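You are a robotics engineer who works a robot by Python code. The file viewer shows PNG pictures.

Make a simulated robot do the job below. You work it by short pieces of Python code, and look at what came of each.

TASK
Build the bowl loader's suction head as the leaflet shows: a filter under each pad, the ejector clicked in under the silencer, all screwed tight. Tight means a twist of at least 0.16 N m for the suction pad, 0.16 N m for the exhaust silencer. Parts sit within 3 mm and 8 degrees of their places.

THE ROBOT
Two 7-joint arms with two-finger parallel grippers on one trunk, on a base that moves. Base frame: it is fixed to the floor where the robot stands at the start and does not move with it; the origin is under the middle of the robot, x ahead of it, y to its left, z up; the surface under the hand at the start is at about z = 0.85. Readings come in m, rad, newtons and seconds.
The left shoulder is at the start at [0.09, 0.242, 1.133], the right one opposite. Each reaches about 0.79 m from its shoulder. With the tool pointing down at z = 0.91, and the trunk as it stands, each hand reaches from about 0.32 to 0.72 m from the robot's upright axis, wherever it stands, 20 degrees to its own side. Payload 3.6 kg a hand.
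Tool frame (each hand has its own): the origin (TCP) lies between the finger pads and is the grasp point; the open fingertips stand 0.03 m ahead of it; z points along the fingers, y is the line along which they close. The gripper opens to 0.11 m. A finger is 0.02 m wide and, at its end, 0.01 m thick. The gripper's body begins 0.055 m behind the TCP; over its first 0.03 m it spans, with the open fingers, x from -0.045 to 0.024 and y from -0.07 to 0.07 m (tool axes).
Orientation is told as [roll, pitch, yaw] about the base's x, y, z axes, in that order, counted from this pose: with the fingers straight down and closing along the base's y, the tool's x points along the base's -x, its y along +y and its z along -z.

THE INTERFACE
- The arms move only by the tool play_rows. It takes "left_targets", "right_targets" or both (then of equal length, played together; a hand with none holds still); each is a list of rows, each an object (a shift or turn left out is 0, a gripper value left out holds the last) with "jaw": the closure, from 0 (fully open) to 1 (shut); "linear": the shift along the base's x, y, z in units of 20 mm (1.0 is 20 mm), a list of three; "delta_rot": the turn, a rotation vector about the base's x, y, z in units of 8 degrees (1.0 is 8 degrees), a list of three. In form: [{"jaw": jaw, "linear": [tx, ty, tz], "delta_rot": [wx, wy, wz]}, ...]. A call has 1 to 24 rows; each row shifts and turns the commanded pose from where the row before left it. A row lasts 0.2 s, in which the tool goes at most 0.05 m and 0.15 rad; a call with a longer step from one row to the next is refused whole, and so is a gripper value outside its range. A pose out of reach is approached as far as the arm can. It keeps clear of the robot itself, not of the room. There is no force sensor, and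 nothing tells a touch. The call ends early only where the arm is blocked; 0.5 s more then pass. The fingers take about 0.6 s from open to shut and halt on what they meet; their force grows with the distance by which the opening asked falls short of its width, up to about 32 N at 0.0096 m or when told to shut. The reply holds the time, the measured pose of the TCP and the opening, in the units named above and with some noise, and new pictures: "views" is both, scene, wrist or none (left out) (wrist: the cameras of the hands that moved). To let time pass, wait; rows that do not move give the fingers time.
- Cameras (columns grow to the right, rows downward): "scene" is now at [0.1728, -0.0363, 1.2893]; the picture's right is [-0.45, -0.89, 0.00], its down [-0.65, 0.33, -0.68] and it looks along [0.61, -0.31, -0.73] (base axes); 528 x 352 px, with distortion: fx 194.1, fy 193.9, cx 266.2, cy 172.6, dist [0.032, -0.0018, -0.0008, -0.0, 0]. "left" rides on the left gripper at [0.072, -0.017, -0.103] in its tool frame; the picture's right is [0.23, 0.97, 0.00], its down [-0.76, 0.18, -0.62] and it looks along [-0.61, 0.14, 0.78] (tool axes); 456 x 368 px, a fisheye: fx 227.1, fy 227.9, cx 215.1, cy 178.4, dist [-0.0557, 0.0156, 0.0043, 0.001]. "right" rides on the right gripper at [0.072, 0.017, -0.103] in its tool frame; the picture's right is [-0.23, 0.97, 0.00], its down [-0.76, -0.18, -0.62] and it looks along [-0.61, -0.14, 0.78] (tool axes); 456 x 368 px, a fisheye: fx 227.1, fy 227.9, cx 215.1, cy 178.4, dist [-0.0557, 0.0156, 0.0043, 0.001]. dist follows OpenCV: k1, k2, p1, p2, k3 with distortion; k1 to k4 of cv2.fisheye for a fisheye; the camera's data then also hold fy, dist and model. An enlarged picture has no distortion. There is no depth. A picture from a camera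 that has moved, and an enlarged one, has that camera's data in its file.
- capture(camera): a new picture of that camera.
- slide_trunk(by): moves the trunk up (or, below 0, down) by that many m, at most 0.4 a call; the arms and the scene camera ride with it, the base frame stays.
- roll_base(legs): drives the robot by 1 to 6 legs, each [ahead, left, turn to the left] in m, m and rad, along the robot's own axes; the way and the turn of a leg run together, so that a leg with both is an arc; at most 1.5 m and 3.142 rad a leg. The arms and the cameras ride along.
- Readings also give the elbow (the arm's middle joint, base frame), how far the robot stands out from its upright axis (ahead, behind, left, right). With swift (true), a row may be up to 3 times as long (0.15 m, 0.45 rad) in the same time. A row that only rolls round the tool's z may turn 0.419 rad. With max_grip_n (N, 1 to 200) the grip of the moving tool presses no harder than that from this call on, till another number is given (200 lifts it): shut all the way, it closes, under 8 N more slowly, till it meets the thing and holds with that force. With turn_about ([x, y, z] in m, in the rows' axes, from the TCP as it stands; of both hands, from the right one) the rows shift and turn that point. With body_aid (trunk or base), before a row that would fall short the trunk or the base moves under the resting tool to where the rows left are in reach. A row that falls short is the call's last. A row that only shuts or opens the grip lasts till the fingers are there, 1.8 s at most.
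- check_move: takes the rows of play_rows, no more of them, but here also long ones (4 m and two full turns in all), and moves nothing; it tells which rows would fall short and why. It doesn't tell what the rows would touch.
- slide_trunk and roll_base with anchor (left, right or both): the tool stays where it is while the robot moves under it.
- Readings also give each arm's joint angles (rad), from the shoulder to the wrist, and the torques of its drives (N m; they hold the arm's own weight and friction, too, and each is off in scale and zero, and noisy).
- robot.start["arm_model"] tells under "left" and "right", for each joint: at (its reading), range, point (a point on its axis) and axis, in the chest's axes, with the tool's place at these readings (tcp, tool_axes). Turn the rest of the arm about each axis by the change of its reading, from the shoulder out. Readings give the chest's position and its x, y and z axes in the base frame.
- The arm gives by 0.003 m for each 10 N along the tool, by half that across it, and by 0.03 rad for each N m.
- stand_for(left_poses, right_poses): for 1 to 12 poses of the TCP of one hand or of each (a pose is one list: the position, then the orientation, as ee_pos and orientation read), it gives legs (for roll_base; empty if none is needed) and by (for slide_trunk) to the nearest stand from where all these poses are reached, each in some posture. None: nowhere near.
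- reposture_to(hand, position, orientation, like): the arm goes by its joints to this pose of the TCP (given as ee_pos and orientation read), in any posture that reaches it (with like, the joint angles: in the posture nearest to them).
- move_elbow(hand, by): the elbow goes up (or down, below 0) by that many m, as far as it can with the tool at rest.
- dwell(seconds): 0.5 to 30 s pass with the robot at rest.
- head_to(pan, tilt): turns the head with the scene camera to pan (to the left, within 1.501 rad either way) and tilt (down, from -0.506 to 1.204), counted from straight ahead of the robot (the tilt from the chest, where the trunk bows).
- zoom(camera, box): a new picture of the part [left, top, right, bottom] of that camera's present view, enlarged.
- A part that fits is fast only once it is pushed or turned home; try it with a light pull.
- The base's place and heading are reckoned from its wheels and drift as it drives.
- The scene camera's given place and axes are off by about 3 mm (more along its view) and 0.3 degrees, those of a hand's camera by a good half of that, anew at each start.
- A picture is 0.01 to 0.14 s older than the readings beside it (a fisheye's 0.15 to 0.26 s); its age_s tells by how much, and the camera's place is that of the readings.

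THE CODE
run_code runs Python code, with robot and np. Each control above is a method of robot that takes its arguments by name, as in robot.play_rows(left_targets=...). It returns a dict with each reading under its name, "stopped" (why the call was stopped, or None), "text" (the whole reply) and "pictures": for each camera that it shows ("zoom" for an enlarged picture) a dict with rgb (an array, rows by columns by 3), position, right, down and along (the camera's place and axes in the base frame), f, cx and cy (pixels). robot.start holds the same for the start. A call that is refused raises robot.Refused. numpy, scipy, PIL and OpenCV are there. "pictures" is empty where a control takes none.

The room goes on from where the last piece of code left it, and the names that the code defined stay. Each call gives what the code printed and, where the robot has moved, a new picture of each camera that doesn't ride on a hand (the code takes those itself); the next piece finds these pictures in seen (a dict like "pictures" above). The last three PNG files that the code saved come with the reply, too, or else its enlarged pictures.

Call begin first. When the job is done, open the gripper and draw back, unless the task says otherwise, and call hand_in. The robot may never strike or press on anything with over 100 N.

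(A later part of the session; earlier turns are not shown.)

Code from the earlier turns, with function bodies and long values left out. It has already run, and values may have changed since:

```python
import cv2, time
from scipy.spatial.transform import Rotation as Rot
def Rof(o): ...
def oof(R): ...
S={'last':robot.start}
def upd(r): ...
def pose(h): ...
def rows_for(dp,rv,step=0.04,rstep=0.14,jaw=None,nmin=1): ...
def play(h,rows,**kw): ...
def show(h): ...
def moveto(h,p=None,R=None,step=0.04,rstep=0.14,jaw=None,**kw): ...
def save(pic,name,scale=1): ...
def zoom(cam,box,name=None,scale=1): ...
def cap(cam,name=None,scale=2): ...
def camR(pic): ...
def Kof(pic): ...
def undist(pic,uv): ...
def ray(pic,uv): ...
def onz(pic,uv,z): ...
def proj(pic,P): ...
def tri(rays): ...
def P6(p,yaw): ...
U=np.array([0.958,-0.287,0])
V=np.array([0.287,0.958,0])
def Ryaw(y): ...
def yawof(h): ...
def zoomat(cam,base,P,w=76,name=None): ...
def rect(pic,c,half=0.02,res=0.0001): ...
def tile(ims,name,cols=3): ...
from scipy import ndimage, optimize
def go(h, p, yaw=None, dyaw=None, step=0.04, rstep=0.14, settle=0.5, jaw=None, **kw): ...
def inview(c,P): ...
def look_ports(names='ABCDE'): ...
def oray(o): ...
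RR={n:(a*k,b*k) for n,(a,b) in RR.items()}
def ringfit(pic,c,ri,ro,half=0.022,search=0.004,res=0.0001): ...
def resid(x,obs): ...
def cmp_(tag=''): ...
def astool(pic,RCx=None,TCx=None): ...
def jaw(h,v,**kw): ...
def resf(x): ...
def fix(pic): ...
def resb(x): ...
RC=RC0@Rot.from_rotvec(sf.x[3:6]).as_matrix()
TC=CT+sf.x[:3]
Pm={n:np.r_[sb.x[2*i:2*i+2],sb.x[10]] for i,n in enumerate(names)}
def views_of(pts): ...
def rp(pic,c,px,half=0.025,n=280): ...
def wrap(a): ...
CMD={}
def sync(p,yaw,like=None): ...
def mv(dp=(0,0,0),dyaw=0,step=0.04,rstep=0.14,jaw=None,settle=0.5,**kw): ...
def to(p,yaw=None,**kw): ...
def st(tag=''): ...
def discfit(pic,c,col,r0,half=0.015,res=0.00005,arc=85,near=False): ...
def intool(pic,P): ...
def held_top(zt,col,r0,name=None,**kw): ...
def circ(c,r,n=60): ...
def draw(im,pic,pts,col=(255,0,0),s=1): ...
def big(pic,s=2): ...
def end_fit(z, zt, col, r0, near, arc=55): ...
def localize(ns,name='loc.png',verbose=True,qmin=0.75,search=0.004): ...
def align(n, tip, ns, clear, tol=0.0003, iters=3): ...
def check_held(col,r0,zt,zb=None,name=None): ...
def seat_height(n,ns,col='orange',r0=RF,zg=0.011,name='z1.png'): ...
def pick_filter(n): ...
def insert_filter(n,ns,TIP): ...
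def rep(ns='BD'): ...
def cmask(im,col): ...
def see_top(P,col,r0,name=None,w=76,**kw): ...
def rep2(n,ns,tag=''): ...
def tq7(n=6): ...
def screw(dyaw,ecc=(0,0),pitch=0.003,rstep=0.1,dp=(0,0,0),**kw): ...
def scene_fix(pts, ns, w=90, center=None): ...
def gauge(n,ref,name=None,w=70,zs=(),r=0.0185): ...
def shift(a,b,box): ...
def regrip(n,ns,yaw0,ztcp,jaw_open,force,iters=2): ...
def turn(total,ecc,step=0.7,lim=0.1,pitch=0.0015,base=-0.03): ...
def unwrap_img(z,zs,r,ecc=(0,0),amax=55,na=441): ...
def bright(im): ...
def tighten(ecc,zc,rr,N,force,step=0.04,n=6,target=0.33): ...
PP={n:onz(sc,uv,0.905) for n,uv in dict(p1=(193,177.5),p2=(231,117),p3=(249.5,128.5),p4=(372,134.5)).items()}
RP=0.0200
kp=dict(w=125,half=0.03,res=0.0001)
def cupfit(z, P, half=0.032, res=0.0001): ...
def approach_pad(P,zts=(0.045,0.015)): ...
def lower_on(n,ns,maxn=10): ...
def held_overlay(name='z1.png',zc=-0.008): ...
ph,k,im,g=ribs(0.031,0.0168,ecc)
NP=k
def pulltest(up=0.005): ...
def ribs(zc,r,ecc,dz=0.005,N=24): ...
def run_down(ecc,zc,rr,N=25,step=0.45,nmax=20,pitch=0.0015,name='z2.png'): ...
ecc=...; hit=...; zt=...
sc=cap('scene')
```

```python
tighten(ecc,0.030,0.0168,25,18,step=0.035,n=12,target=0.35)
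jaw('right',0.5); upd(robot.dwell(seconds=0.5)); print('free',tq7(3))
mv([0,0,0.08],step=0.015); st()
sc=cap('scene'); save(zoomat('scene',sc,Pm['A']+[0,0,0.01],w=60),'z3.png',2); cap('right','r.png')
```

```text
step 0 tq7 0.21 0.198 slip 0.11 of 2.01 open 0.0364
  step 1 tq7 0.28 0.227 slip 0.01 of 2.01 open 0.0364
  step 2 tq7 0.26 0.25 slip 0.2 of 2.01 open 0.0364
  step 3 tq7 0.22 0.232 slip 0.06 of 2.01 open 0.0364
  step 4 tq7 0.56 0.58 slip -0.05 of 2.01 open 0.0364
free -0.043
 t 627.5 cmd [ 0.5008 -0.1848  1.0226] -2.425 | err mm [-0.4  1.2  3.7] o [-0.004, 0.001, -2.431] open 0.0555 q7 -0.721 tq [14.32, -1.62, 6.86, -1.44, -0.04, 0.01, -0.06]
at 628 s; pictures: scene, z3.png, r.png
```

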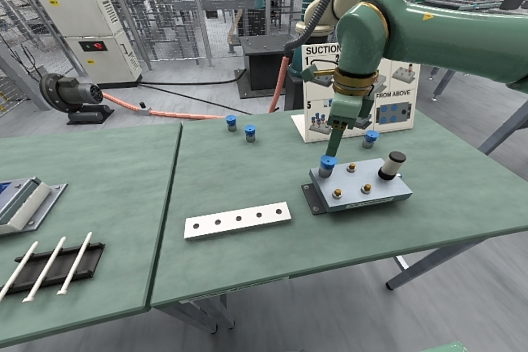

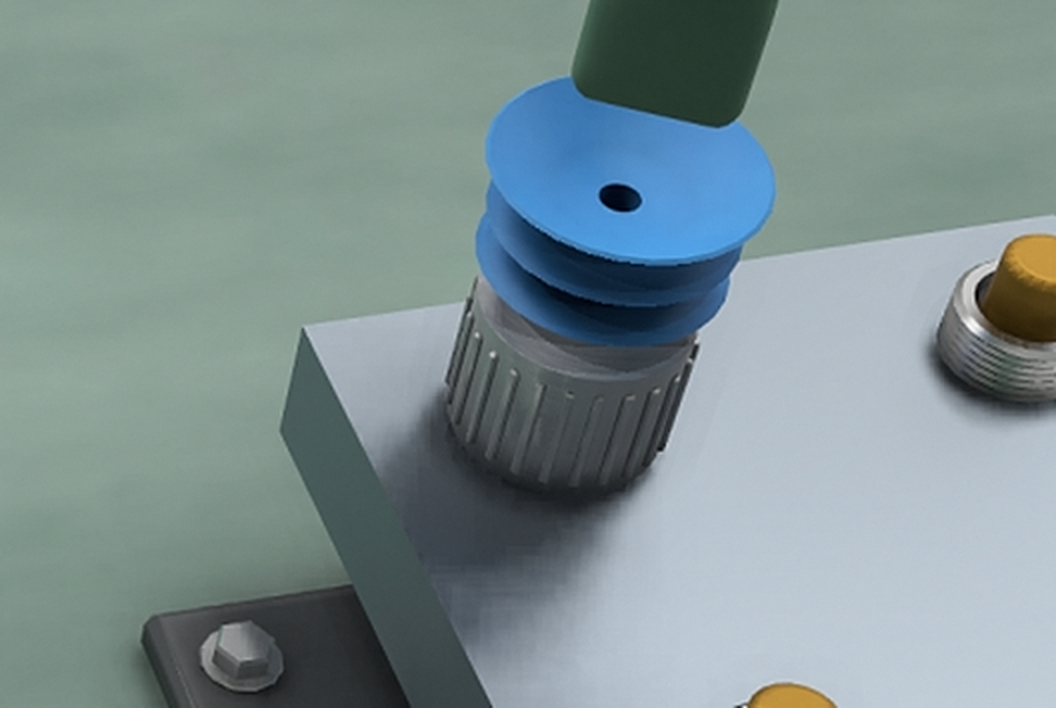

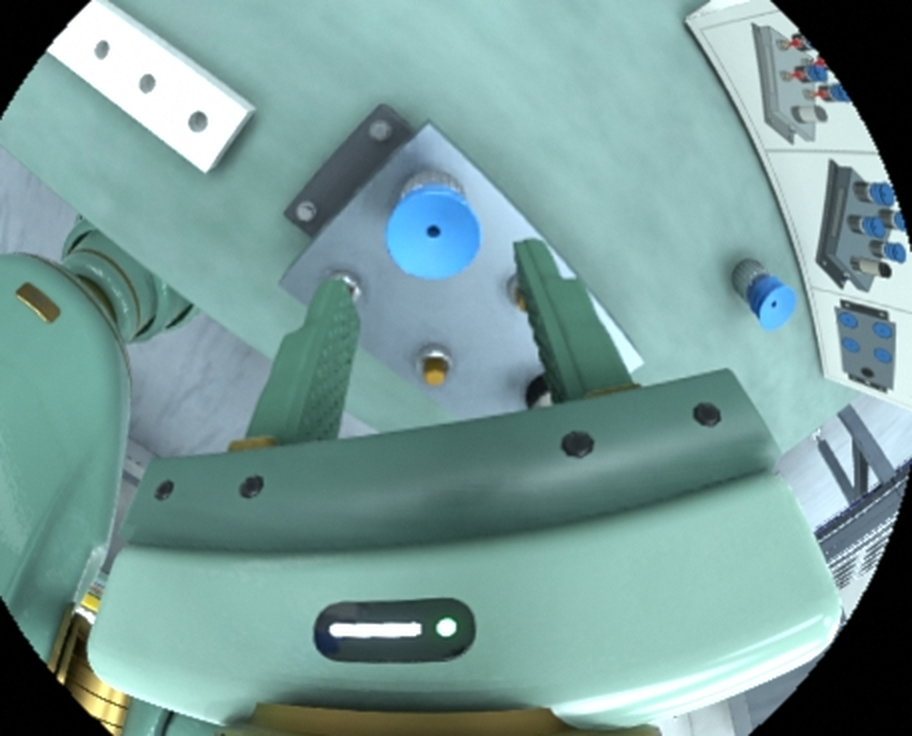

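```python
to([0.475,-0.2,1.03],-0.7,jaw=0.0); 
pt,Rt,c=localize('BCD')
def withpose(z,pt,Rt):
    z=dict(z); z['position']=pt+Rt@TC; z['right'],z['down'],z['along']=(Rt@RC).T.copy(); z['Rt']=Rt; z['pt']=pt; return z
PA=np.r_[Pm['A'][:2],0.955]
z=withpose(zoomat('right',c,PA,w=110),pt,Rt); Q,r,e,im=cupfit(z,PA); d=Q-z['position']
k=((Pm['A']-z['position'])[:2]@d[:2])/(d[:2]@d[:2]); print('axis',z['position']+d*k,r*k,'scale',z['position']+d*RP/r)
# leaflet corners from the scene and the hand camera
sc=cap('scene'); La=zoom('scene',[285,25,440,150]); save(La,'z1.png',2)
to([0.50,-0.33,1.05],-1.4); c=fix(cap('right','r.png')); Lb=c; st()
```

```text
loc [('B', np.float64(1.49)), ('C', np.float64(1.42)), ('D', np.float64(1.65))] pt [ 0.4747 -0.1992  1.0347] o [ 0.0009 -0.0034 -0.7102] cost 9.0 pt-cmd [-0.3  0.8  4.7]
axis [ 0.50005448 -0.1839859   0.95608548] 0.019690771232247533 scale [ 0.50116331 -0.1846851   0.95324248]
 t 632.9 cmd [ 0.5  -0.33  1.05] -1.4 | err mm [-0.4 -1.   5. ] o [0.0, 0.001, -1.405] open 0.1101 q7 -2.243 tq [14.99, -4.42, 5.95, -2.12, 0.03, 0.11, -0.04]
at 633 s; pictures: scene, loc.png, z1.png, r.png
```

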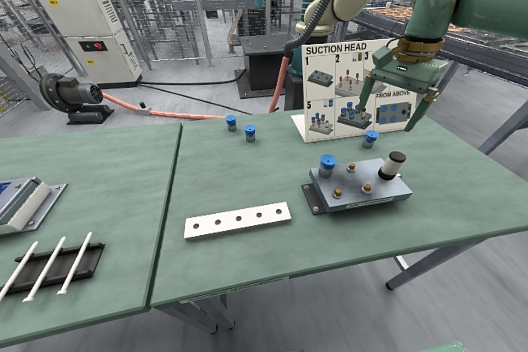

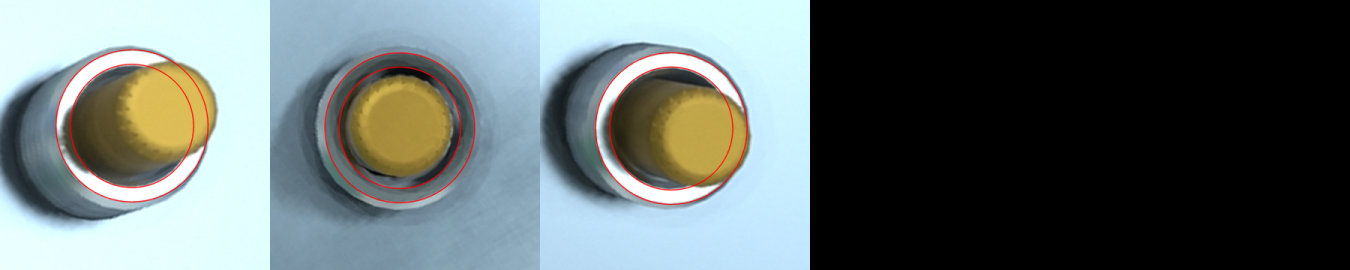

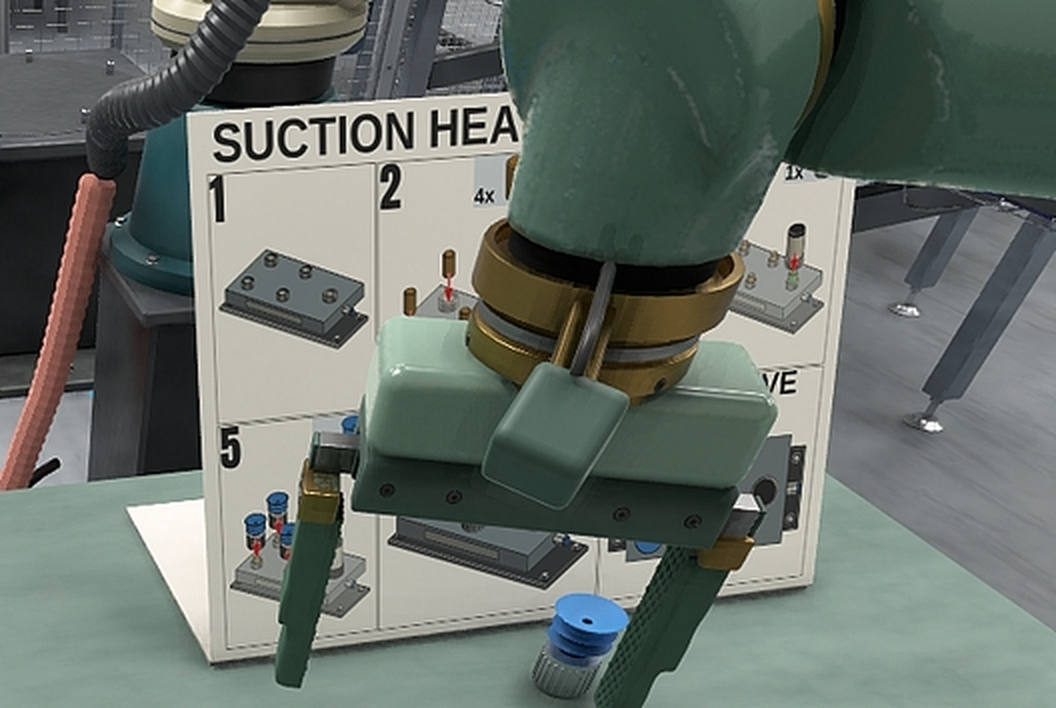

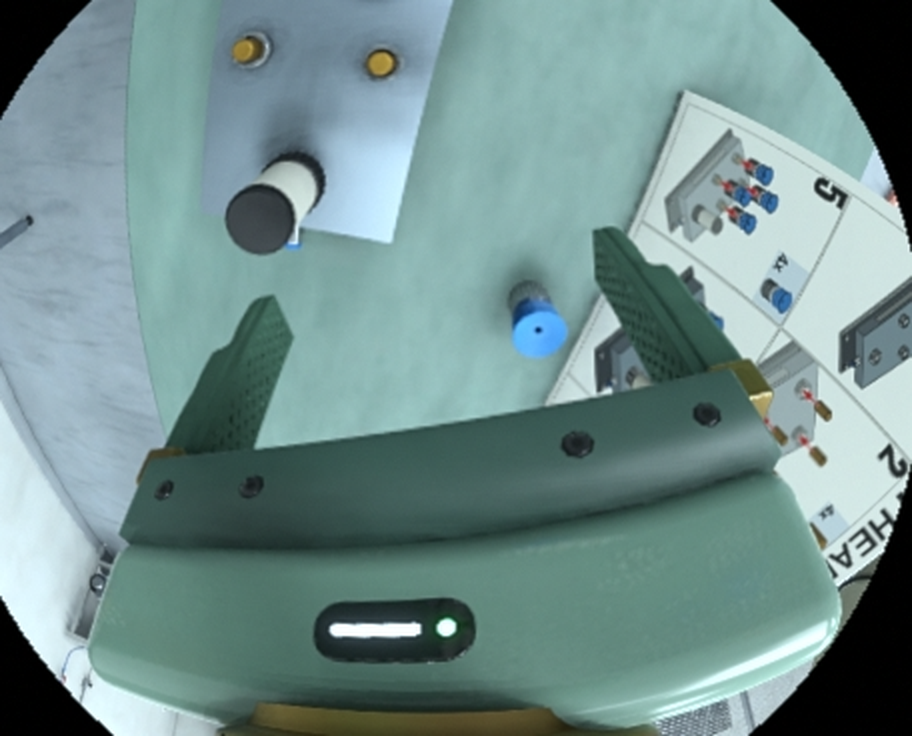

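```python
def uvz(p): return np.round([p@U,p@V,p[2]],4)
print('base L',uvz(onz(Lb,(683/2,90/2),0.852)),'base mid',uvz(onz(Lb,(547/2,400/2),0.852)))
print('scene base L,R',uvz(onz(La,(211/2,662/2),0.852)),uvz(onz(La,(812/2,584/2),0.852)))
for nm,a,b in [('5',(230,447),(828,188)),('2',(390,187),(891,463)),('A of HEAD',(503,124),(850,567))]:
    p,e=tri([ray(La,np.array(a)/2),ray(Lb,np.array(b)/2)]); print(nm,uvz(p),np.round(e,4))
P=onz(Lb,(540/2,330/2),0.9006); z=fix(zoomat('right',Lb,P,w=76)); Q,r,e,im=cupfit(z,P); print(Q,r,uvz(Q)); PP['p4']=Q
for yaw in (-0.45,-0.6,-0.8,-0.297-2*np.pi,-0.1-2*np.pi):
    rows=rows_for([0,0,0],[0,0,yaw-CMD['yaw']],rstep=0.5)[:14] if yaw<-3 else []
    rows+=rows_for(np.r_[Q[:2],0.99]-CMD['p'],[0,0,0 if yaw<-3 else yaw-CMD['yaw']],step=0.05,rstep=0.3)+rows_for([0,0,-0.1],[0,0,0],step=0.05)
    print(yaw,robot.check_move(right_targets=rows)['text'])
```

```text
base L [ 0.7315 -0.0584  0.852 ] base mid [ 0.732  -0.3631  0.852 ]
scene base L,R [ 0.7447 -0.068   0.852 ] [ 0.7469 -0.5042  0.852 ]
5 [ 0.7786 -0.0736  0.9767] [0.0026 0.0026]
2 [ 0.8544 -0.1768  1.0831] [0.0036 0.0036]
A of HEAD [ 0.8532 -0.2353  1.115 ] [0.0003 0.0003]
[ 0.57018117 -0.44496174  0.9006    ] 0.020047038546181162 [ 0.6739 -0.2626  0.9006]
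-0.45 right hand would fall short: row 3, 4, 5, 6 (row 3: joint 7 at its end (1 is at the shoulder); short by 0.023 m and 0.157 rad; another posture of the arm reaches the last pose; with body_aid the robot looks for a place from which the rows are in reach)
-0.6 right hand would fall short: row 3, 4, 5 (row 3: joint 7 at its end (1 is at the shoulder); short by 0.049 m and 0.279 rad; another posture of the arm reaches the last pose; with body_aid the robot looks for a place from which the rows are in reach)
-0.8 right hand would fall short: row 3, 4, 5 (row 3: joint 7 at its end (1 is at the shoulder); short by 0.035 m and 0.157 rad; another posture of the arm reaches the last pose; with body_aid the robot looks for a place from which the rows are in reach)
-6.580185307179586 every row is in reach
-6.383185307179586 every row is in reach
at 633 s; pictures: scene, 1826_zoom.png
```

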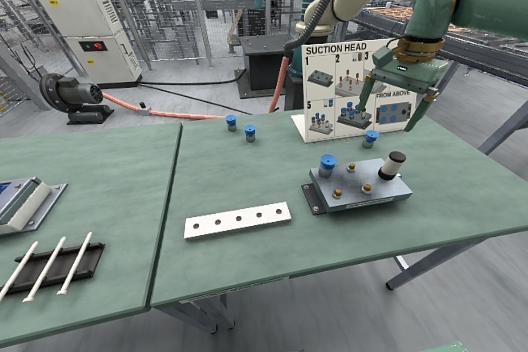

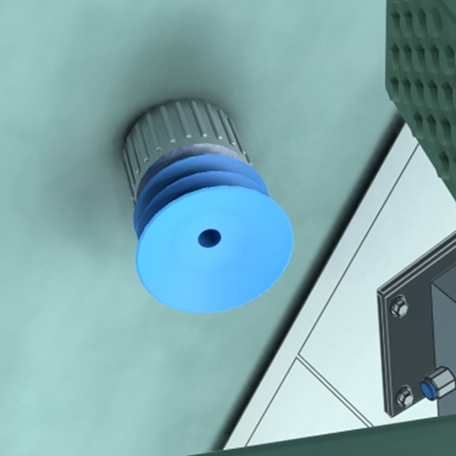

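```python
def pick_pad(P,force=12):
    Q,v,z=approach_pad(P,(0.04,0.015,0.0))
    mv(z['Rt']@(v-[0,0,-0.0085]),step=0.004)
    Q,Qs,z=see_top(Q,'blue',RP,arc=100,**kp); v=intool(z,Qs); assert np.linalg.norm(v[:2])<0.002 and abs(v[2]+0.0085)<0.002
    if np.linalg.norm(v[:2])>0.0007:
        mv(z['Rt']@np.r_[v[:2]*0.8,0],step=0.003); Q,Qs,z=see_top(Q,'blue',RP,arc=100,**kp); v=intool(z,Qs)
    jaw('right',1.0,max_grip_n=force); upd(robot.dwell(seconds=0.5)); st('gripped')
    mv([0,0,0.03],step=0.005); held_overlay(zc=v[2]); return v
sync(np.round(np.array(S['last']['right_ee_pos']),3),CMD['yaw'])
mv([0,0,0],-6.45-CMD['yaw'],rstep=0.3,jaw=0.42); st()
P=PP['p4']
to([P[0],P[1],1.03],step=0.02,settle=0); to([P[0],P[1],0.975],step=0.015); st()
v=pick_pad(P)
sc=cap('scene'); save(zoomat('scene',sc,CMD['p'],w=90),'z2.png',2); st()
```

```text
t 637.9 cmd [ 0.5   -0.331  1.055] -0.167 | err mm [-0.1  0.1 -0.9] o [-0.003, 0.002, -0.164] open 0.064 q7 2.574 tq [14.93, -0.9, 6.46, 0.01, 0.11, 0.03, -0.04]
 t 641.8 cmd [ 0.5702 -0.445   0.975 ] -0.167 | err mm [-1.2 -1.   0.2] o [0.002, -0.002, -0.165] open 0.064 q7 2.192 tq [18.31, -0.81, 3.02, 0.72, 0.02, 0.06, 0.0]
  rim [ 0.5699 -0.444   0.9006] r 20.18 res 0.033 in tool mm [-0.84  1.96 76.3 ] scaled [-0.2   2.08 74.74]
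  rim [ 0.5698 -0.4437  0.9006] r 20.03 res 0.033 in tool mm [-1.000e-02 -7.000e-01  4.008e+01] scaled [ 0.11 -0.67 39.86]
  rim [ 0.5707 -0.4436  0.9006] r 20.15 res 0.064 in tool mm [-0.9  -0.12 15.51] scaled [-3.500e-01 -1.000e-02  1.464e+01]
  rim [ 0.5697 -0.4431  0.9006] r 20.01 res 0.048 in tool mm [-0.1   0.12 -0.07] scaled [-0.08  0.12 -0.1 ]
  rim [ 0.5706 -0.4442  0.9006] r 19.92 res 0.044 in tool mm [ 0.51  0.07 -9.13] scaled [ 0.22  0.   -8.75]
gripped t 651.1 cmd [ 0.5711 -0.4435  0.8924] -0.167 | err mm [-0.5 -0.1 -0.7] o [-0.002, 0.004, -0.166] open 0.0369 q7 2.253 tq [18.2, 0.37, 2.21, 0.79, 0.01, 0.01, -0.02]
 t 653.5 cmd [ 0.5711 -0.4435  0.9224] -0.167 | err mm [-0.1 -0.1 -1.7] o [-0.004, 0.002, -0.166] open 0.0369 q7 2.26 tq [18.37, 1.27, 2.92, 0.38, 0.03, 0.16, -0.02]
at 653 s; pictures: scene, z1.png, z2.png
```

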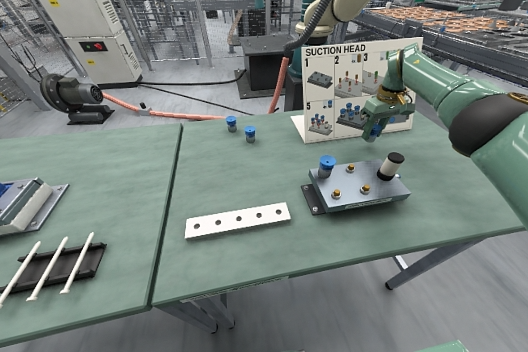

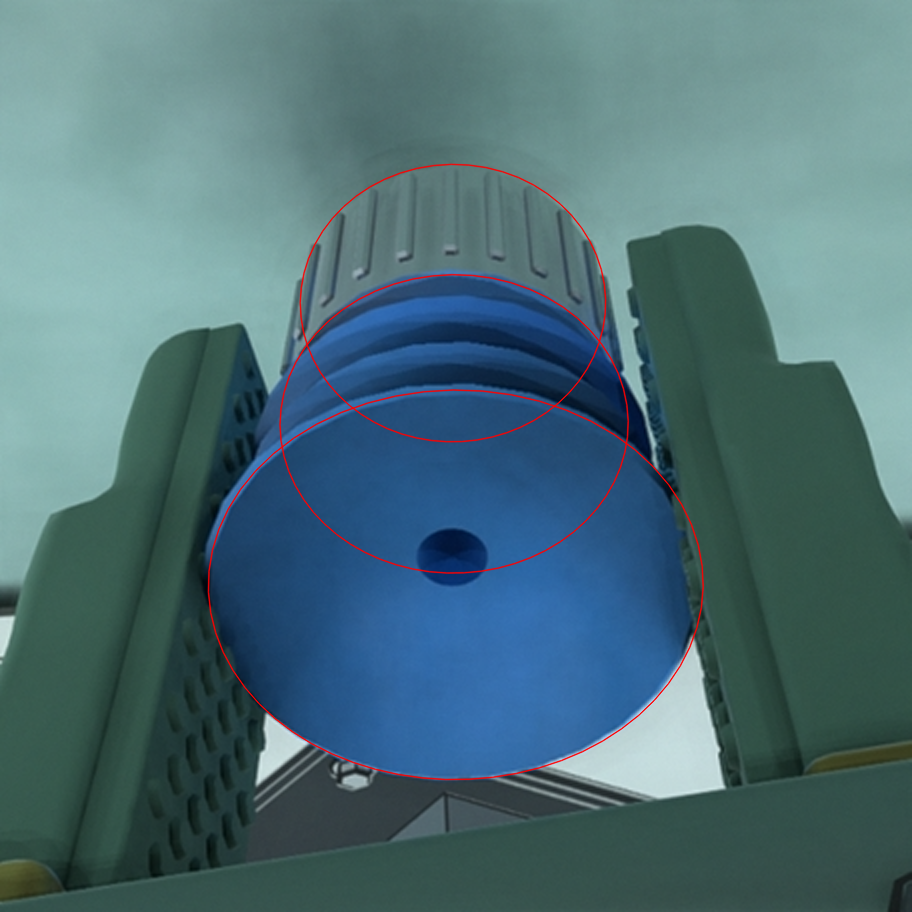

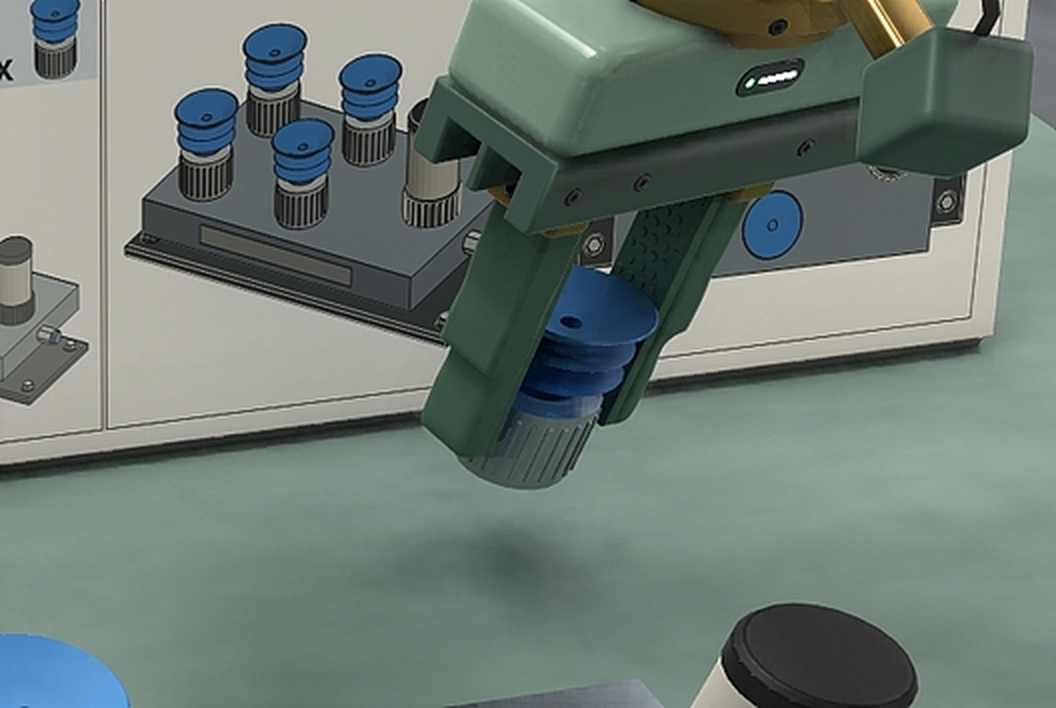

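```python
to([CMD['p'][0],CMD['p'][1],1.04],step=0.02,settle=0); to([Pm['B'][0],Pm['B'][1],1.04],step=0.03,settle=0)
mv([0,0,0],-0.8-CMD['yaw'],rstep=0.25); st(); print(S['last']['right_elbow'],S['last']['right_joint angles'])
to([Pm['B'][0],Pm['B'][1],0.995],step=0.015); st()
TIP=np.array([0.0005,-0.0001,v[2]+0.0503])
e,pt,Rt=align('B',TIP,'BCD',0.014,tol=0.0005,iters=2)
c=fix(cap('right','r.png')); pt,Rt,c=localize('CD')
z=withpose(zoomat('right',c,PA,w=110),pt,Rt); Q,r,e,im=cupfit(z,PA); d=Q-z['position']
k=((Pm['A']-z['position'])[:2]@d[:2])/(d[:2]@d[:2]); print('axis',z['position']+d*k,r*k,'scale',z['position']+d*RP/r)
held_overlay(zc=v[2])
```

```text
t 662.9 cmd [ 0.4782 -0.2556  1.04  ] -0.8 | err mm [-1.7 -0.6 -0.1] o [0.002, -0.001, -0.799] open 0.0369 q7 -2.51 tq [13.73, -3.46, 7.12, -1.9, 0.11, -0.02, -0.06]
[0.206, -0.3538, 1.2195] [2.248, 0.974, -1.925, 1.759, -1.918, 1.915, -2.51]
 t 664.7 cmd [ 0.4782 -0.2556  0.995 ] -0.8 | err mm [-1.2 -0.3 -0.8] o [-0.002, -0.004, -0.801] open 0.0369 q7 -2.436 tq [13.75, -3.47, 6.78, -1.65, 0.1, 0.15, -0.1]
  loc [('B', np.float64(1.09)), ('D', np.float64(1.5))] pt [ 0.4777 -0.2553  0.9949] o [-3.000e-04 -3.600e-03 -7.992e-01] cost 0.5 pt-cmd [-0.5  0.3 -0.1]
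  err mm [  0.81  -0.45 -25.17]
  skip B 1.024 0.69
  loc [('D', np.float64(1.43))] pt [ 0.4777 -0.2562  0.9693] o [-7.000e-04 -3.200e-03 -7.997e-01] cost 0.3 pt-cmd [-1.3 -0.1 -0.5]
  err mm [0.81 0.43 0.41]
  skip B 1.021 0.7
  loc [('D', np.float64(1.45))] pt [ 0.4791 -0.2555  0.9703] o [-7.000e-04 -2.000e-04 -8.003e-01] cost 0.1 pt-cmd [-0.7  0.1  0. ]
  err mm [-0.47 -0.38 -0.56]
  loc [('D', np.float64(1.45))] pt [ 0.4791 -0.2555  0.9703] o [-7.000e-04 -2.000e-04 -8.003e-01] cost 0.1 pt-cmd [-0.7  0.1  0. ]
axis [ 0.50005697 -0.18405315  0.9563071 ] 0.019828858920063384 scale [ 0.50057766 -0.18398399  0.95530081]
at 668 s; pictures: scene, r.png, loc.png, z1.png
```

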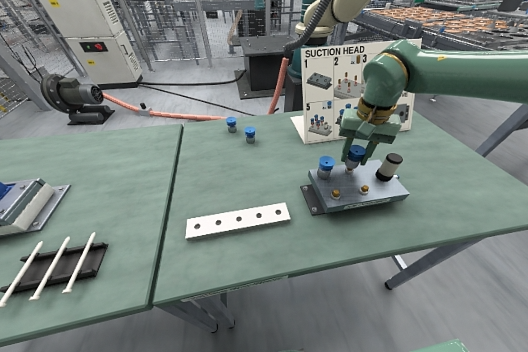

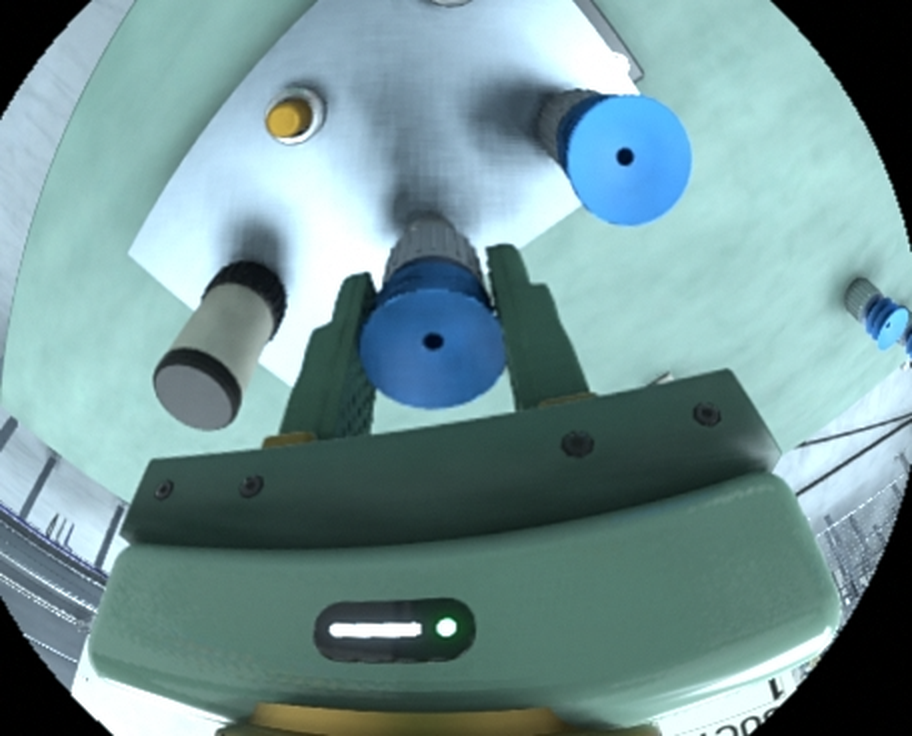

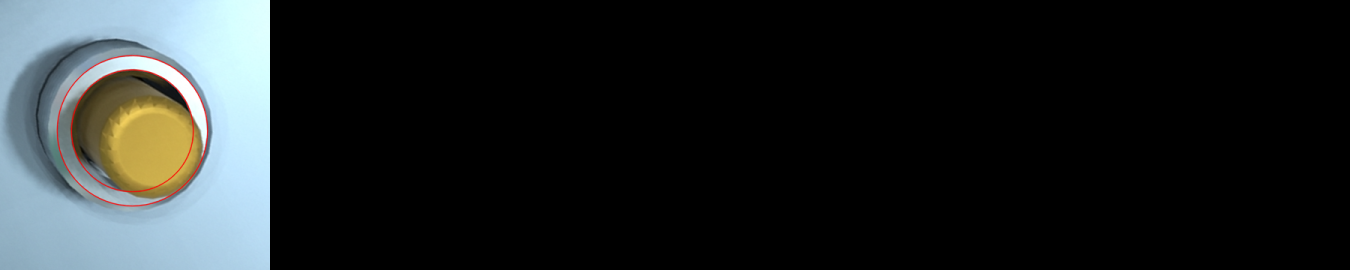

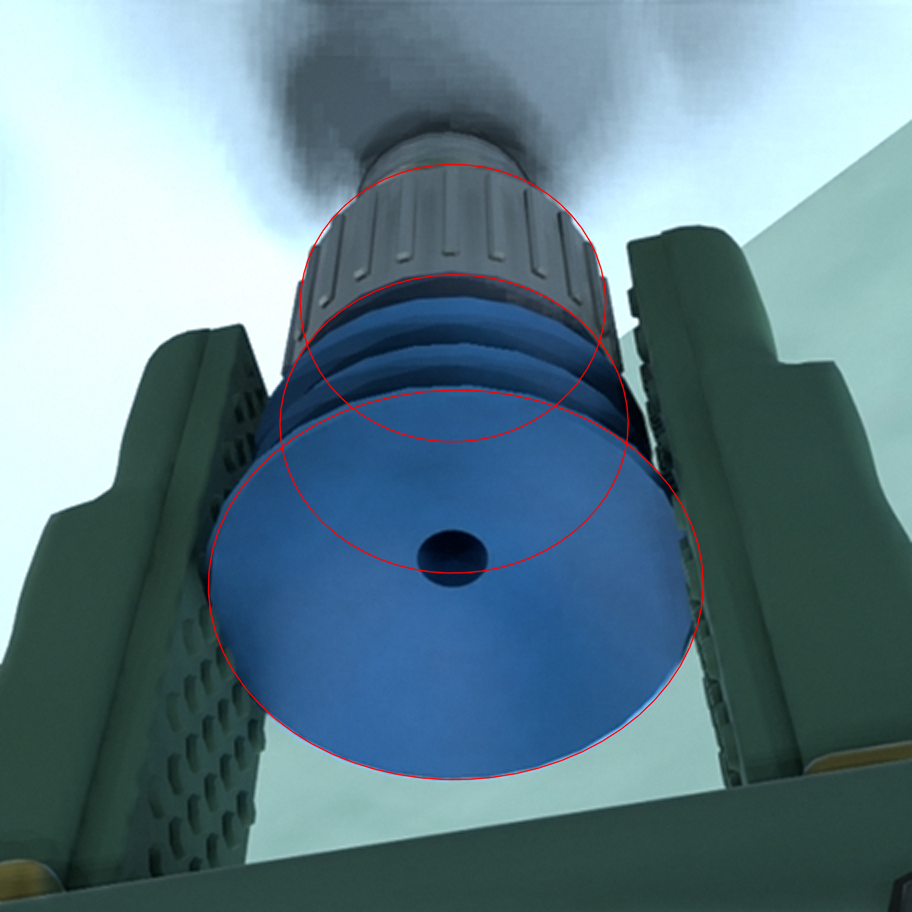

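```python
ZC=0.9560; RCUP=0.01985
def localize(ns,name='loc.png',verbose=True,qmin=0.8,search=0.004,pshift=None,ppos=0.003,pyaw=0.0025):
    c=fix(cap('right')); obs=[]; ims=[]
    for n in ns:
        cup=n.islower(); L=np.r_[Pm[n.upper()][:2],ZC] if cup else Pm[n]
        uv=proj(c,L)[0]; mg=(32 if cup else 15)
        ylim=np.interp(uv[0],[60,215,380],[228,212,185])-mg-8
        if not(mg<uv[1]<ylim and np.hypot(uv[0]-215,uv[1]-178)<222-mg): continue
        z=fix(zoomat('right',c,L,w=125 if cup else 76))
        if cup:
            try: P,r,e,im=discfit(z,L,'blue',RCUP,half=0.03,res=0.0001,arc=100)
            except Exception as ex: print('  cup fail',n); continue
            s=r/RCUP; q=2 if (e<0.08 and np.linalg.norm(P-L)<search+0.004) else 0
        else: P,s,q,im=ringfit(z,L,*RR[n],half=0.018+max(0,search-0.004),search=search)
        ims.append(cv2.resize(im,(270,270),interpolation=cv2.INTER_AREA))
        if q>qmin and abs(s-1)<0.035: obs.append((n,z['Rt'].T@(P-z['position'])/s,q,L))
        else: print('  skip',n,round(s,3),round(q,2))
    if name and ims: tile(ims,name,5)
    def res(x):
        Rt=Rot.from_rotvec(x[3:]).as_matrix()@c['Rt']; pt=c['pt']+x[:3]; out=[]
        for n,v,q,L in obs:
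            w=Rt.T@(L-pt)-TC; a=v/np.linalg.norm(v)
            out+=list((w-a*(w@a))/(0.00015 if n.islower() else 0.00008))+[(w@a-np.linalg.norm(v))/0.0008]
        return np.r_[out,x[:3]/ppos,x[3:5]/0.0025,x[5]/pyaw]
    o=optimize.least_squares(res,np.zeros(6),x_scale=1e-3,loss='soft_l1',f_scale=2)
    Rt=Rot.from_rotvec(o.x[3:]).as_matrix()@c['Rt']; pt=c['pt']+o.x[:3]; S['nobs']=len(obs); S['cost']=o.cost
    if verbose or len(obs)<2 or o.cost>12: print('  loc',[n for n,v,q,L in obs],'pt',np.round(pt,4),'o',np.round(oof(Rt),4),'cost',round(o.cost,1),'pt-cmd',np.round((pt-CMD['p'])*1000,1))
    return pt,Rt,c
tp=lower_on('B','aCD')
def start_thread(n,ns):
    tp,pt=rep2(n,ns); Rt=Ryaw(CMD['yaw']); ecc=Rt.T@(np.r_[Pm[n][:2],pt[2]]-pt); print('  ecc',np.round(ecc*1000,2))
    for i in range(2):
        screw(-0.4,(ecc[0],0),pitch=0.0015); upd(robot.dwell(seconds=0.5)); tp,pt=rep2(n,ns,str(round(CMD['yaw'],2)))
    return ecc
ecc=start_thread('B','aCD'); held_overlay(zc=v[2])
```

```text
tip-port [ 0.46  0.38 14.48] pt-cmd [-0.7  0.2 -0.1] tilt [-0.001 -0.   ] yaw err 0.0 q7 -2.405 tq [13.64, 6.9, -0.02]
 tip-port [ 0.14 -0.6   5.71] pt-cmd [-0.8 -0.6 -0.4] tilt [ 0.001 -0.001] yaw err -0.001 q7 -2.396 tq [14.31, 7.3, 0.02]
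 tip-port [ 0.29 -0.19  0.78] pt-cmd [-0.4 -0.7 -0.6] tilt [0.    0.002] yaw err -0.001 q7 -2.389 tq [14.25, 6.81, -0.01]
 tip-port [ 0.24  0.33 -0.78] pt-cmd [-0.4 -0.1 -0.6] tilt [ 0.    -0.001] yaw err -0.001 q7 -2.381 tq [14.12, 6.72, -0.04]
 tip-port [ 0.17  0.07 -2.06] pt-cmd [-0.3 -0.2 -0.4] tilt [-0.001 -0.   ] yaw err -0.002 q7 -2.381 tq [14.48, 7.06, 0.02]
 tip-port [-0.41  0.47 -3.78] pt-cmd [-0.8  0.2 -0.6] tilt [-0.002  0.001] yaw err -0.003 q7 -2.379 tq [13.82, 6.86, 0.0]
 tip-port [-0.05 -0.31 -4.44] pt-cmd [-0.4 -0.6  0.2] tilt [-0.001  0.001] yaw err -0.004 q7 -2.379 tq [12.84, 6.28, -0.06]
 tip-port [-0.12 -0.27 -4.43] pt-cmd [-0.5 -0.6  1.7] tilt [-0.001  0.001] yaw err -0.004 q7 -2.381 tq [11.94, 5.3, -0.02]
 tip-port [-0.11 -0.27 -4.42] pt-cmd [-0.5 -0.6  1.7] tilt [-0.001  0.001] yaw err -0.004 q7 -2.381 tq [11.94, 5.3, -0.02]
  ecc [0.66 0.14 0.  ]
-1.2 tip-port [-0.19 -0.27 -4.64] pt-cmd [-0.4 -0.6  1.6] tilt [-0.003  0.002] yaw err -0.002 q7 -1.993 tq [11.14, 5.21, -0.01]
-1.6 tip-port [-0.04 -0.02 -4.56] pt-cmd [-0.3 -0.6  1.8] tilt [-0.002  0.005] yaw err -0.002 q7 -1.602 tq [10.43, 4.83, 0.05]
at 681 s; pictures: scene, loc.png, z1.png
```

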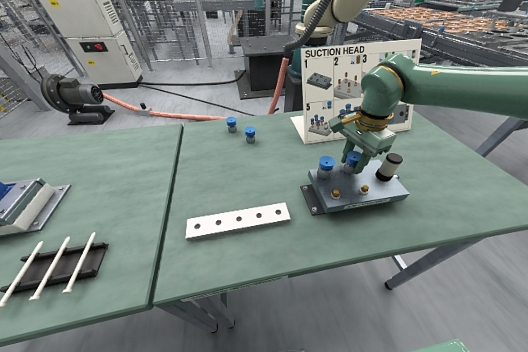

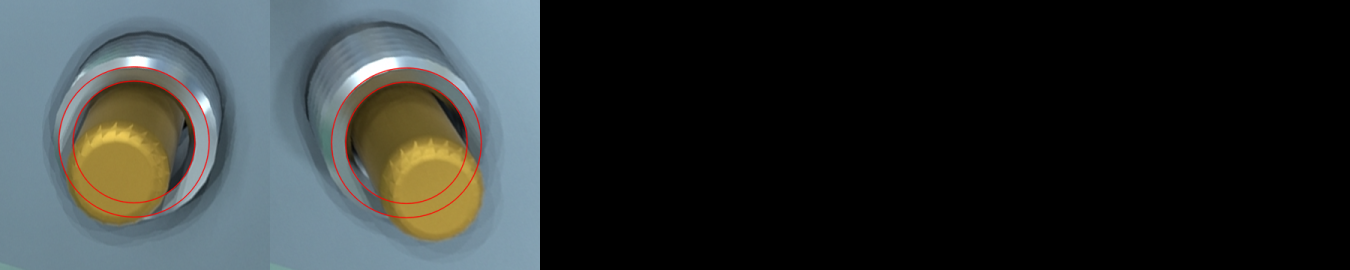

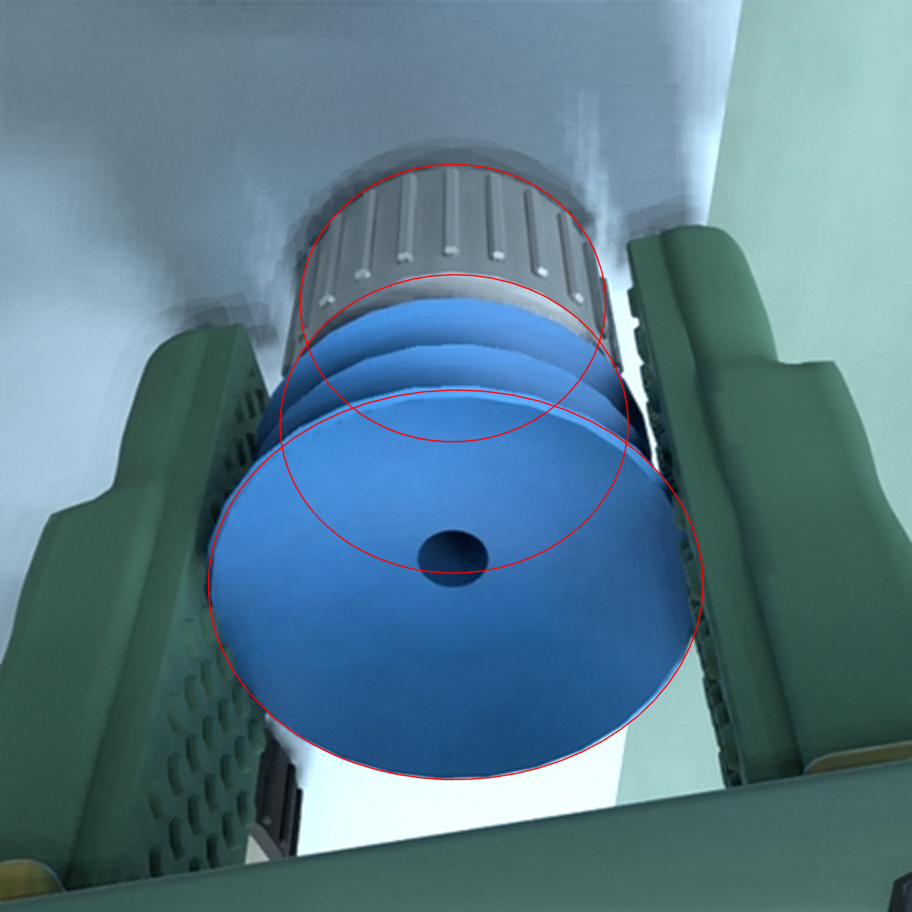

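```python
def run_home(n,ns,ecc,yaw0,done0=0.8):
    tot=done0
    d,hit=run_down(ecc,0.030,0.0168,step=0.7); tot+=d
    assert not hit
    dz=pulltest(0.0048); assert dz<0.0012
    zt=0.9505
    while not hit and tot<21:
        ecc,pt=regrip(n,ns,yaw0,zt,0.5,9)
        d,hit=run_down(ecc,0.030,0.0168,step=0.7 if tot<12 else 0.45); tot+=d; zt-=0.0013
    print('total turn',round(tot,2),hit); return ecc,hit
ecc,hit=run_home('B','aCD',ecc,-0.65)
held_overlay()
```

```text
(turn,t0,t7,z,tq1) [(0.7, -0.03, -0.07, 0.9508, 11.72), (1.4, -0.03, -0.005, 0.9505, 11.22), (2.1, 0.04, 0.015, 0.9503, 11.32), (2.8, 0.01, 0.015, 0.9502, 11.19), (3.5, 0.02, -0.015, 0.9491, 11.36), (4.2, 0.06, -0.025, 0.9489, 11.36), (4.59, 0.01, -0.04, 0.9489, 12.5)] q7 2.82 
  pull: z 0.9489 0.949 0.949 tq1 12.5 18.63 15.33
  regrip ecc [ 0.18  0.05 -0.  ] z 0.9499 q7 -2.525
  (turn,t0,t7,z,tq1) [(0.7, -0.06, -0.07, 0.9487, 13.9), (1.4, 0.07, -0.045, 0.9502, 14.06), (2.1, 0.0, 0.0, 0.95, 13.96), (2.8, 0.07, -0.01, 0.9484, 14.51), (3.5, -0.01, 0.0, 0.9504, 14.79), (4.2, 0.05, -0.015, 0.9484, 14.69), (4.9, 0.02, -0.01, 0.949, 14.85), (5.5, -0.03, -0.025, 0.9477, 14.9)] q7 2.808 
  regrip ecc [-0.18  0.48  0.  ] z 0.949 q7 -2.522
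  (turn,t0,t7,z,tq1) [(0.7, 0.09, -0.035, 0.9488, 12.48), (1.4, 0.01, -0.095, 0.9481, 13.49), (2.1, -0.01, 0.005, 0.948, 15.05), (2.8, 0.06, -0.005, 0.9483, 15.0), (3.5, 0.0, -0.02, 0.9481, 14.96), (4.2, 0.03, 0.025, 0.9482, 14.85), (4.9, 0.0, -0.02, 0.948, 14.26), (5.53, 0.03, -0.005, 0.9479, 15.01)] q7 2.822 
  regrip ecc [-0.15 -0.21  0.  ] z 0.9473 q7 -2.515
  (turn,t0,t7,z,tq1) [(0.45, 0.03, -0.03, 0.9477, 12.47), (0.9, 0.06, -0.045, 0.9476, 12.64), (1.35, 0.05, -0.065, 0.9475, 13.61), (1.8, 0.02, -0.065, 0.9474, 14.07), (2.25, 0.23, 0.13, 0.9473, 13.59)] q7 -0.323 HIT
total turn 18.67 True
at 784 s; pictures: scene, loc.png, z2.png, z1.png
```

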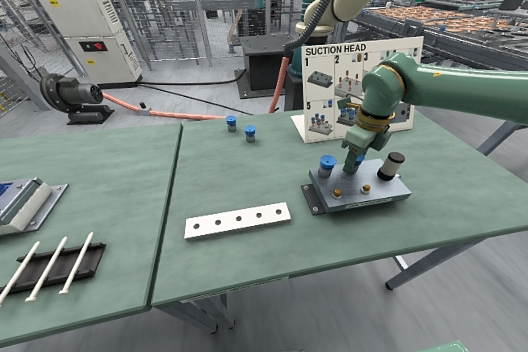

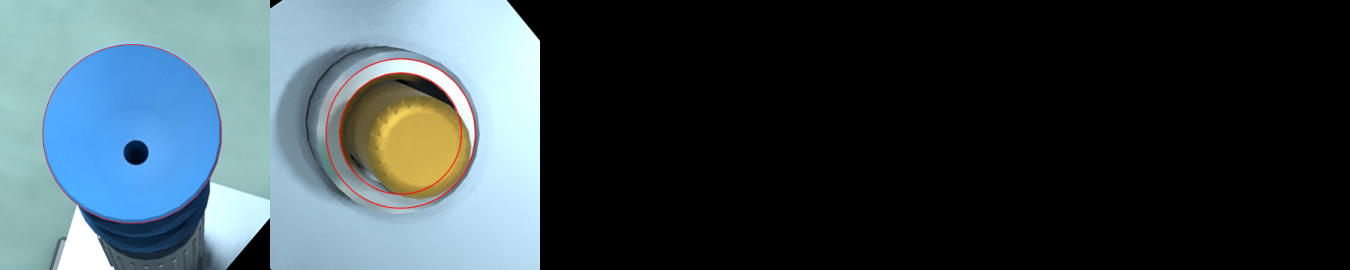

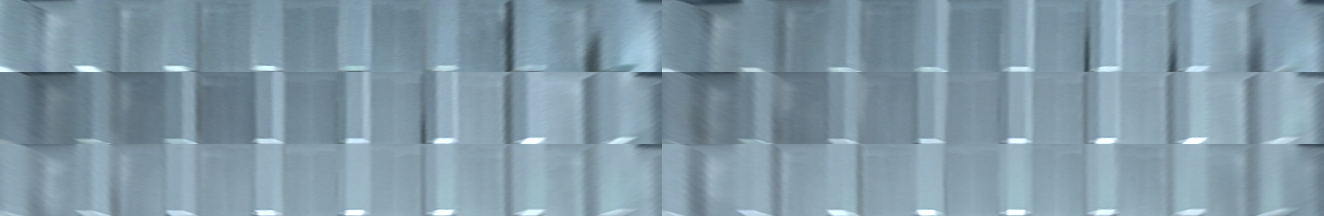

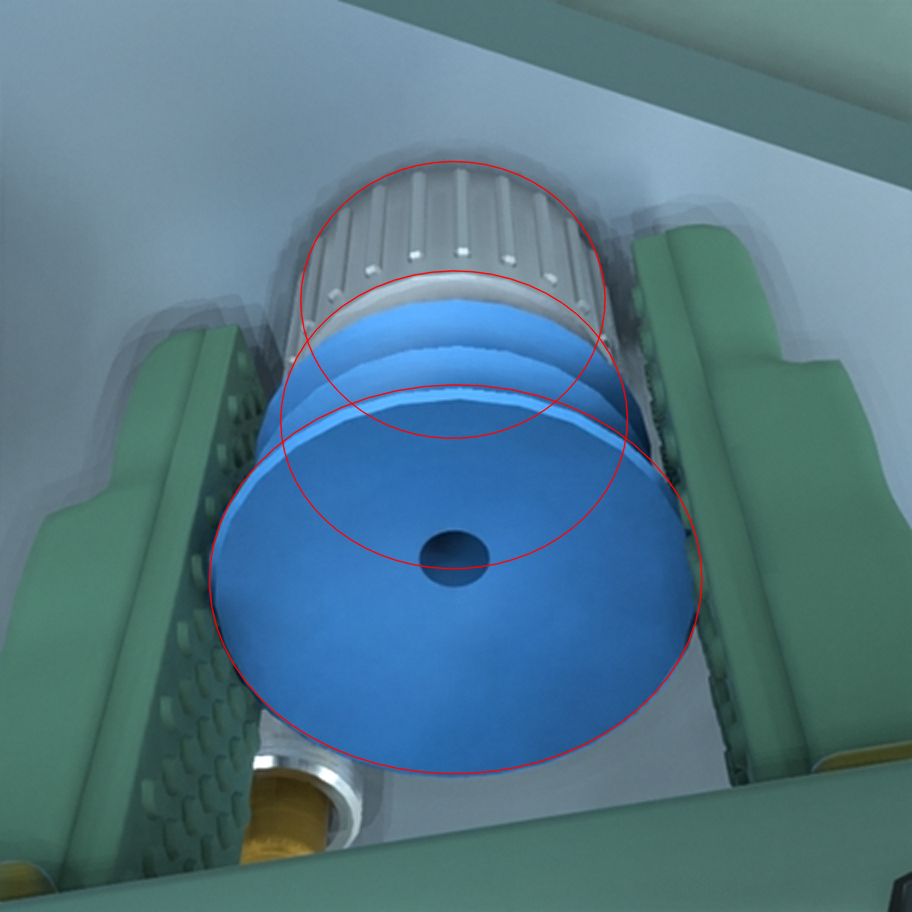

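```python
tighten(ecc,0.030,0.0168,25,18,step=0.03,n=14,target=0.35)
jaw('right',0.5); upd(robot.dwell(seconds=0.5)); print('free',tq7(3))
mv([0,0,0.1],step=0.015); st()
sync(np.round(np.array(S['last']['right_ee_pos']),3),CMD['yaw'])
to([0.62,-0.08,1.06],-1.3,jaw=0.0); st(); c=fix(cap('right','r.png')); print(S['last']['text'])
for n in ('p2','p3'):
    P=np.r_[PP[n][:2],0.9006]; z=fix(zoomat('right',c,P,w=76)); Q,r,e,im=cupfit(z,P,half=0.045); print(n,Q,r,uvz(Q)); PP[n]=Q
sc=cap('scene'); save(zoomat('scene',sc,Pm['B']+[0,0,0.01],w=100),'z2.png',2)
```

```text
step 0 tq7 0.21 0.2 slip 0.06 of 1.72 open 0.0374
  step 1 tq7 0.24 0.237 slip 0.05 of 1.72 open 0.0374
  step 2 tq7 0.26 0.242 slip -0.05 of 1.72 open 0.0374
  step 3 tq7 0.29 0.245 slip -0.0 of 1.72 open 0.0374
  step 4 tq7 0.26 0.258 slip -0.04 of 1.72 open 0.0374
  step 5 tq7 0.21 0.258 slip -0.07 of 1.72 open 0.0374
  step 6 tq7 0.43 0.4 slip -0.27 of 1.72 open 0.0374
free -0.03
 t 809.3 cmd [ 0.4793 -0.2559  1.0438] -3.11 | err mm [0.1 0.8 3.7] o [0.001, -0.003, -3.114] open 0.0554 q7 -0.265 tq [13.21, -3.64, 6.72, -1.59, 0.0, -0.05, 0.0]
 t 813.4 cmd [ 0.62 -0.08  1.06] -1.3 | err mm [-0.6 -0.3 -0.4] o [-0.004, 0.001, -1.302] open 0.1097 q7 -1.894 tq [17.56, 0.52, 5.58, -2.21, 0.03, 0.02, 0.01]
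t: 813.4
left_ee_pos: [0.4751, 0.3472, 1.2169]
left_orientation: [-0.002, 0.001, 0.314]
left_opening: 0.1099
left_joint angles: [2.686, 1.037, -1.632, 2.04, -1.843, 2.592, -2.442]
left_joint torques: [8.62, -5.4, 4.94, -3.08, -0.07, 0.15, 0.0]
left_elbow: [0.4204, 0.6039, 1.2735]
right_ee_pos: [0.6194, -0.0803, 1.0596]
right_orientation: [-0.004, 0.001, -1.302]
right_opening: 0.1097
right_joint angles: [2.138, 0.288, -1.801, 1.19, -1.833, 1.946, -1.894]
right_joint torques: [17.56, 0.52, 5.58, -2.21, 0.03, 0.02, 0.01]
right_elbow: [0.3632, -0.2128, 1.235]
trunk travel left (down, up): [-0.249, 0.514]
robot x, y, heading: [0.0816, 0.1821, -0.289]
stands out: [0.653, 0.308, 0.561, 0.377]
chest position: [0.1541, 0.1645, 1.1347]
chest axes: [[0.9398, -0.2776, -0.1994], [0.2833, 0.959, 0.0], [0.1912, -0.0564, 0.9799]]
head pan, tilt: [-0.202, 0.801]
p2 [ 0.8924539  -0.06738602  0.9006    ] 0.019730654180095588 [0.8743 0.1916 0.9006]
p3 [ 0.79745028 -0.10243576  0.9006    ] 0.019924833101727386 [0.7934 0.1307 0.9006]
at 813 s; pictures: scene, r.png, z2.png
```

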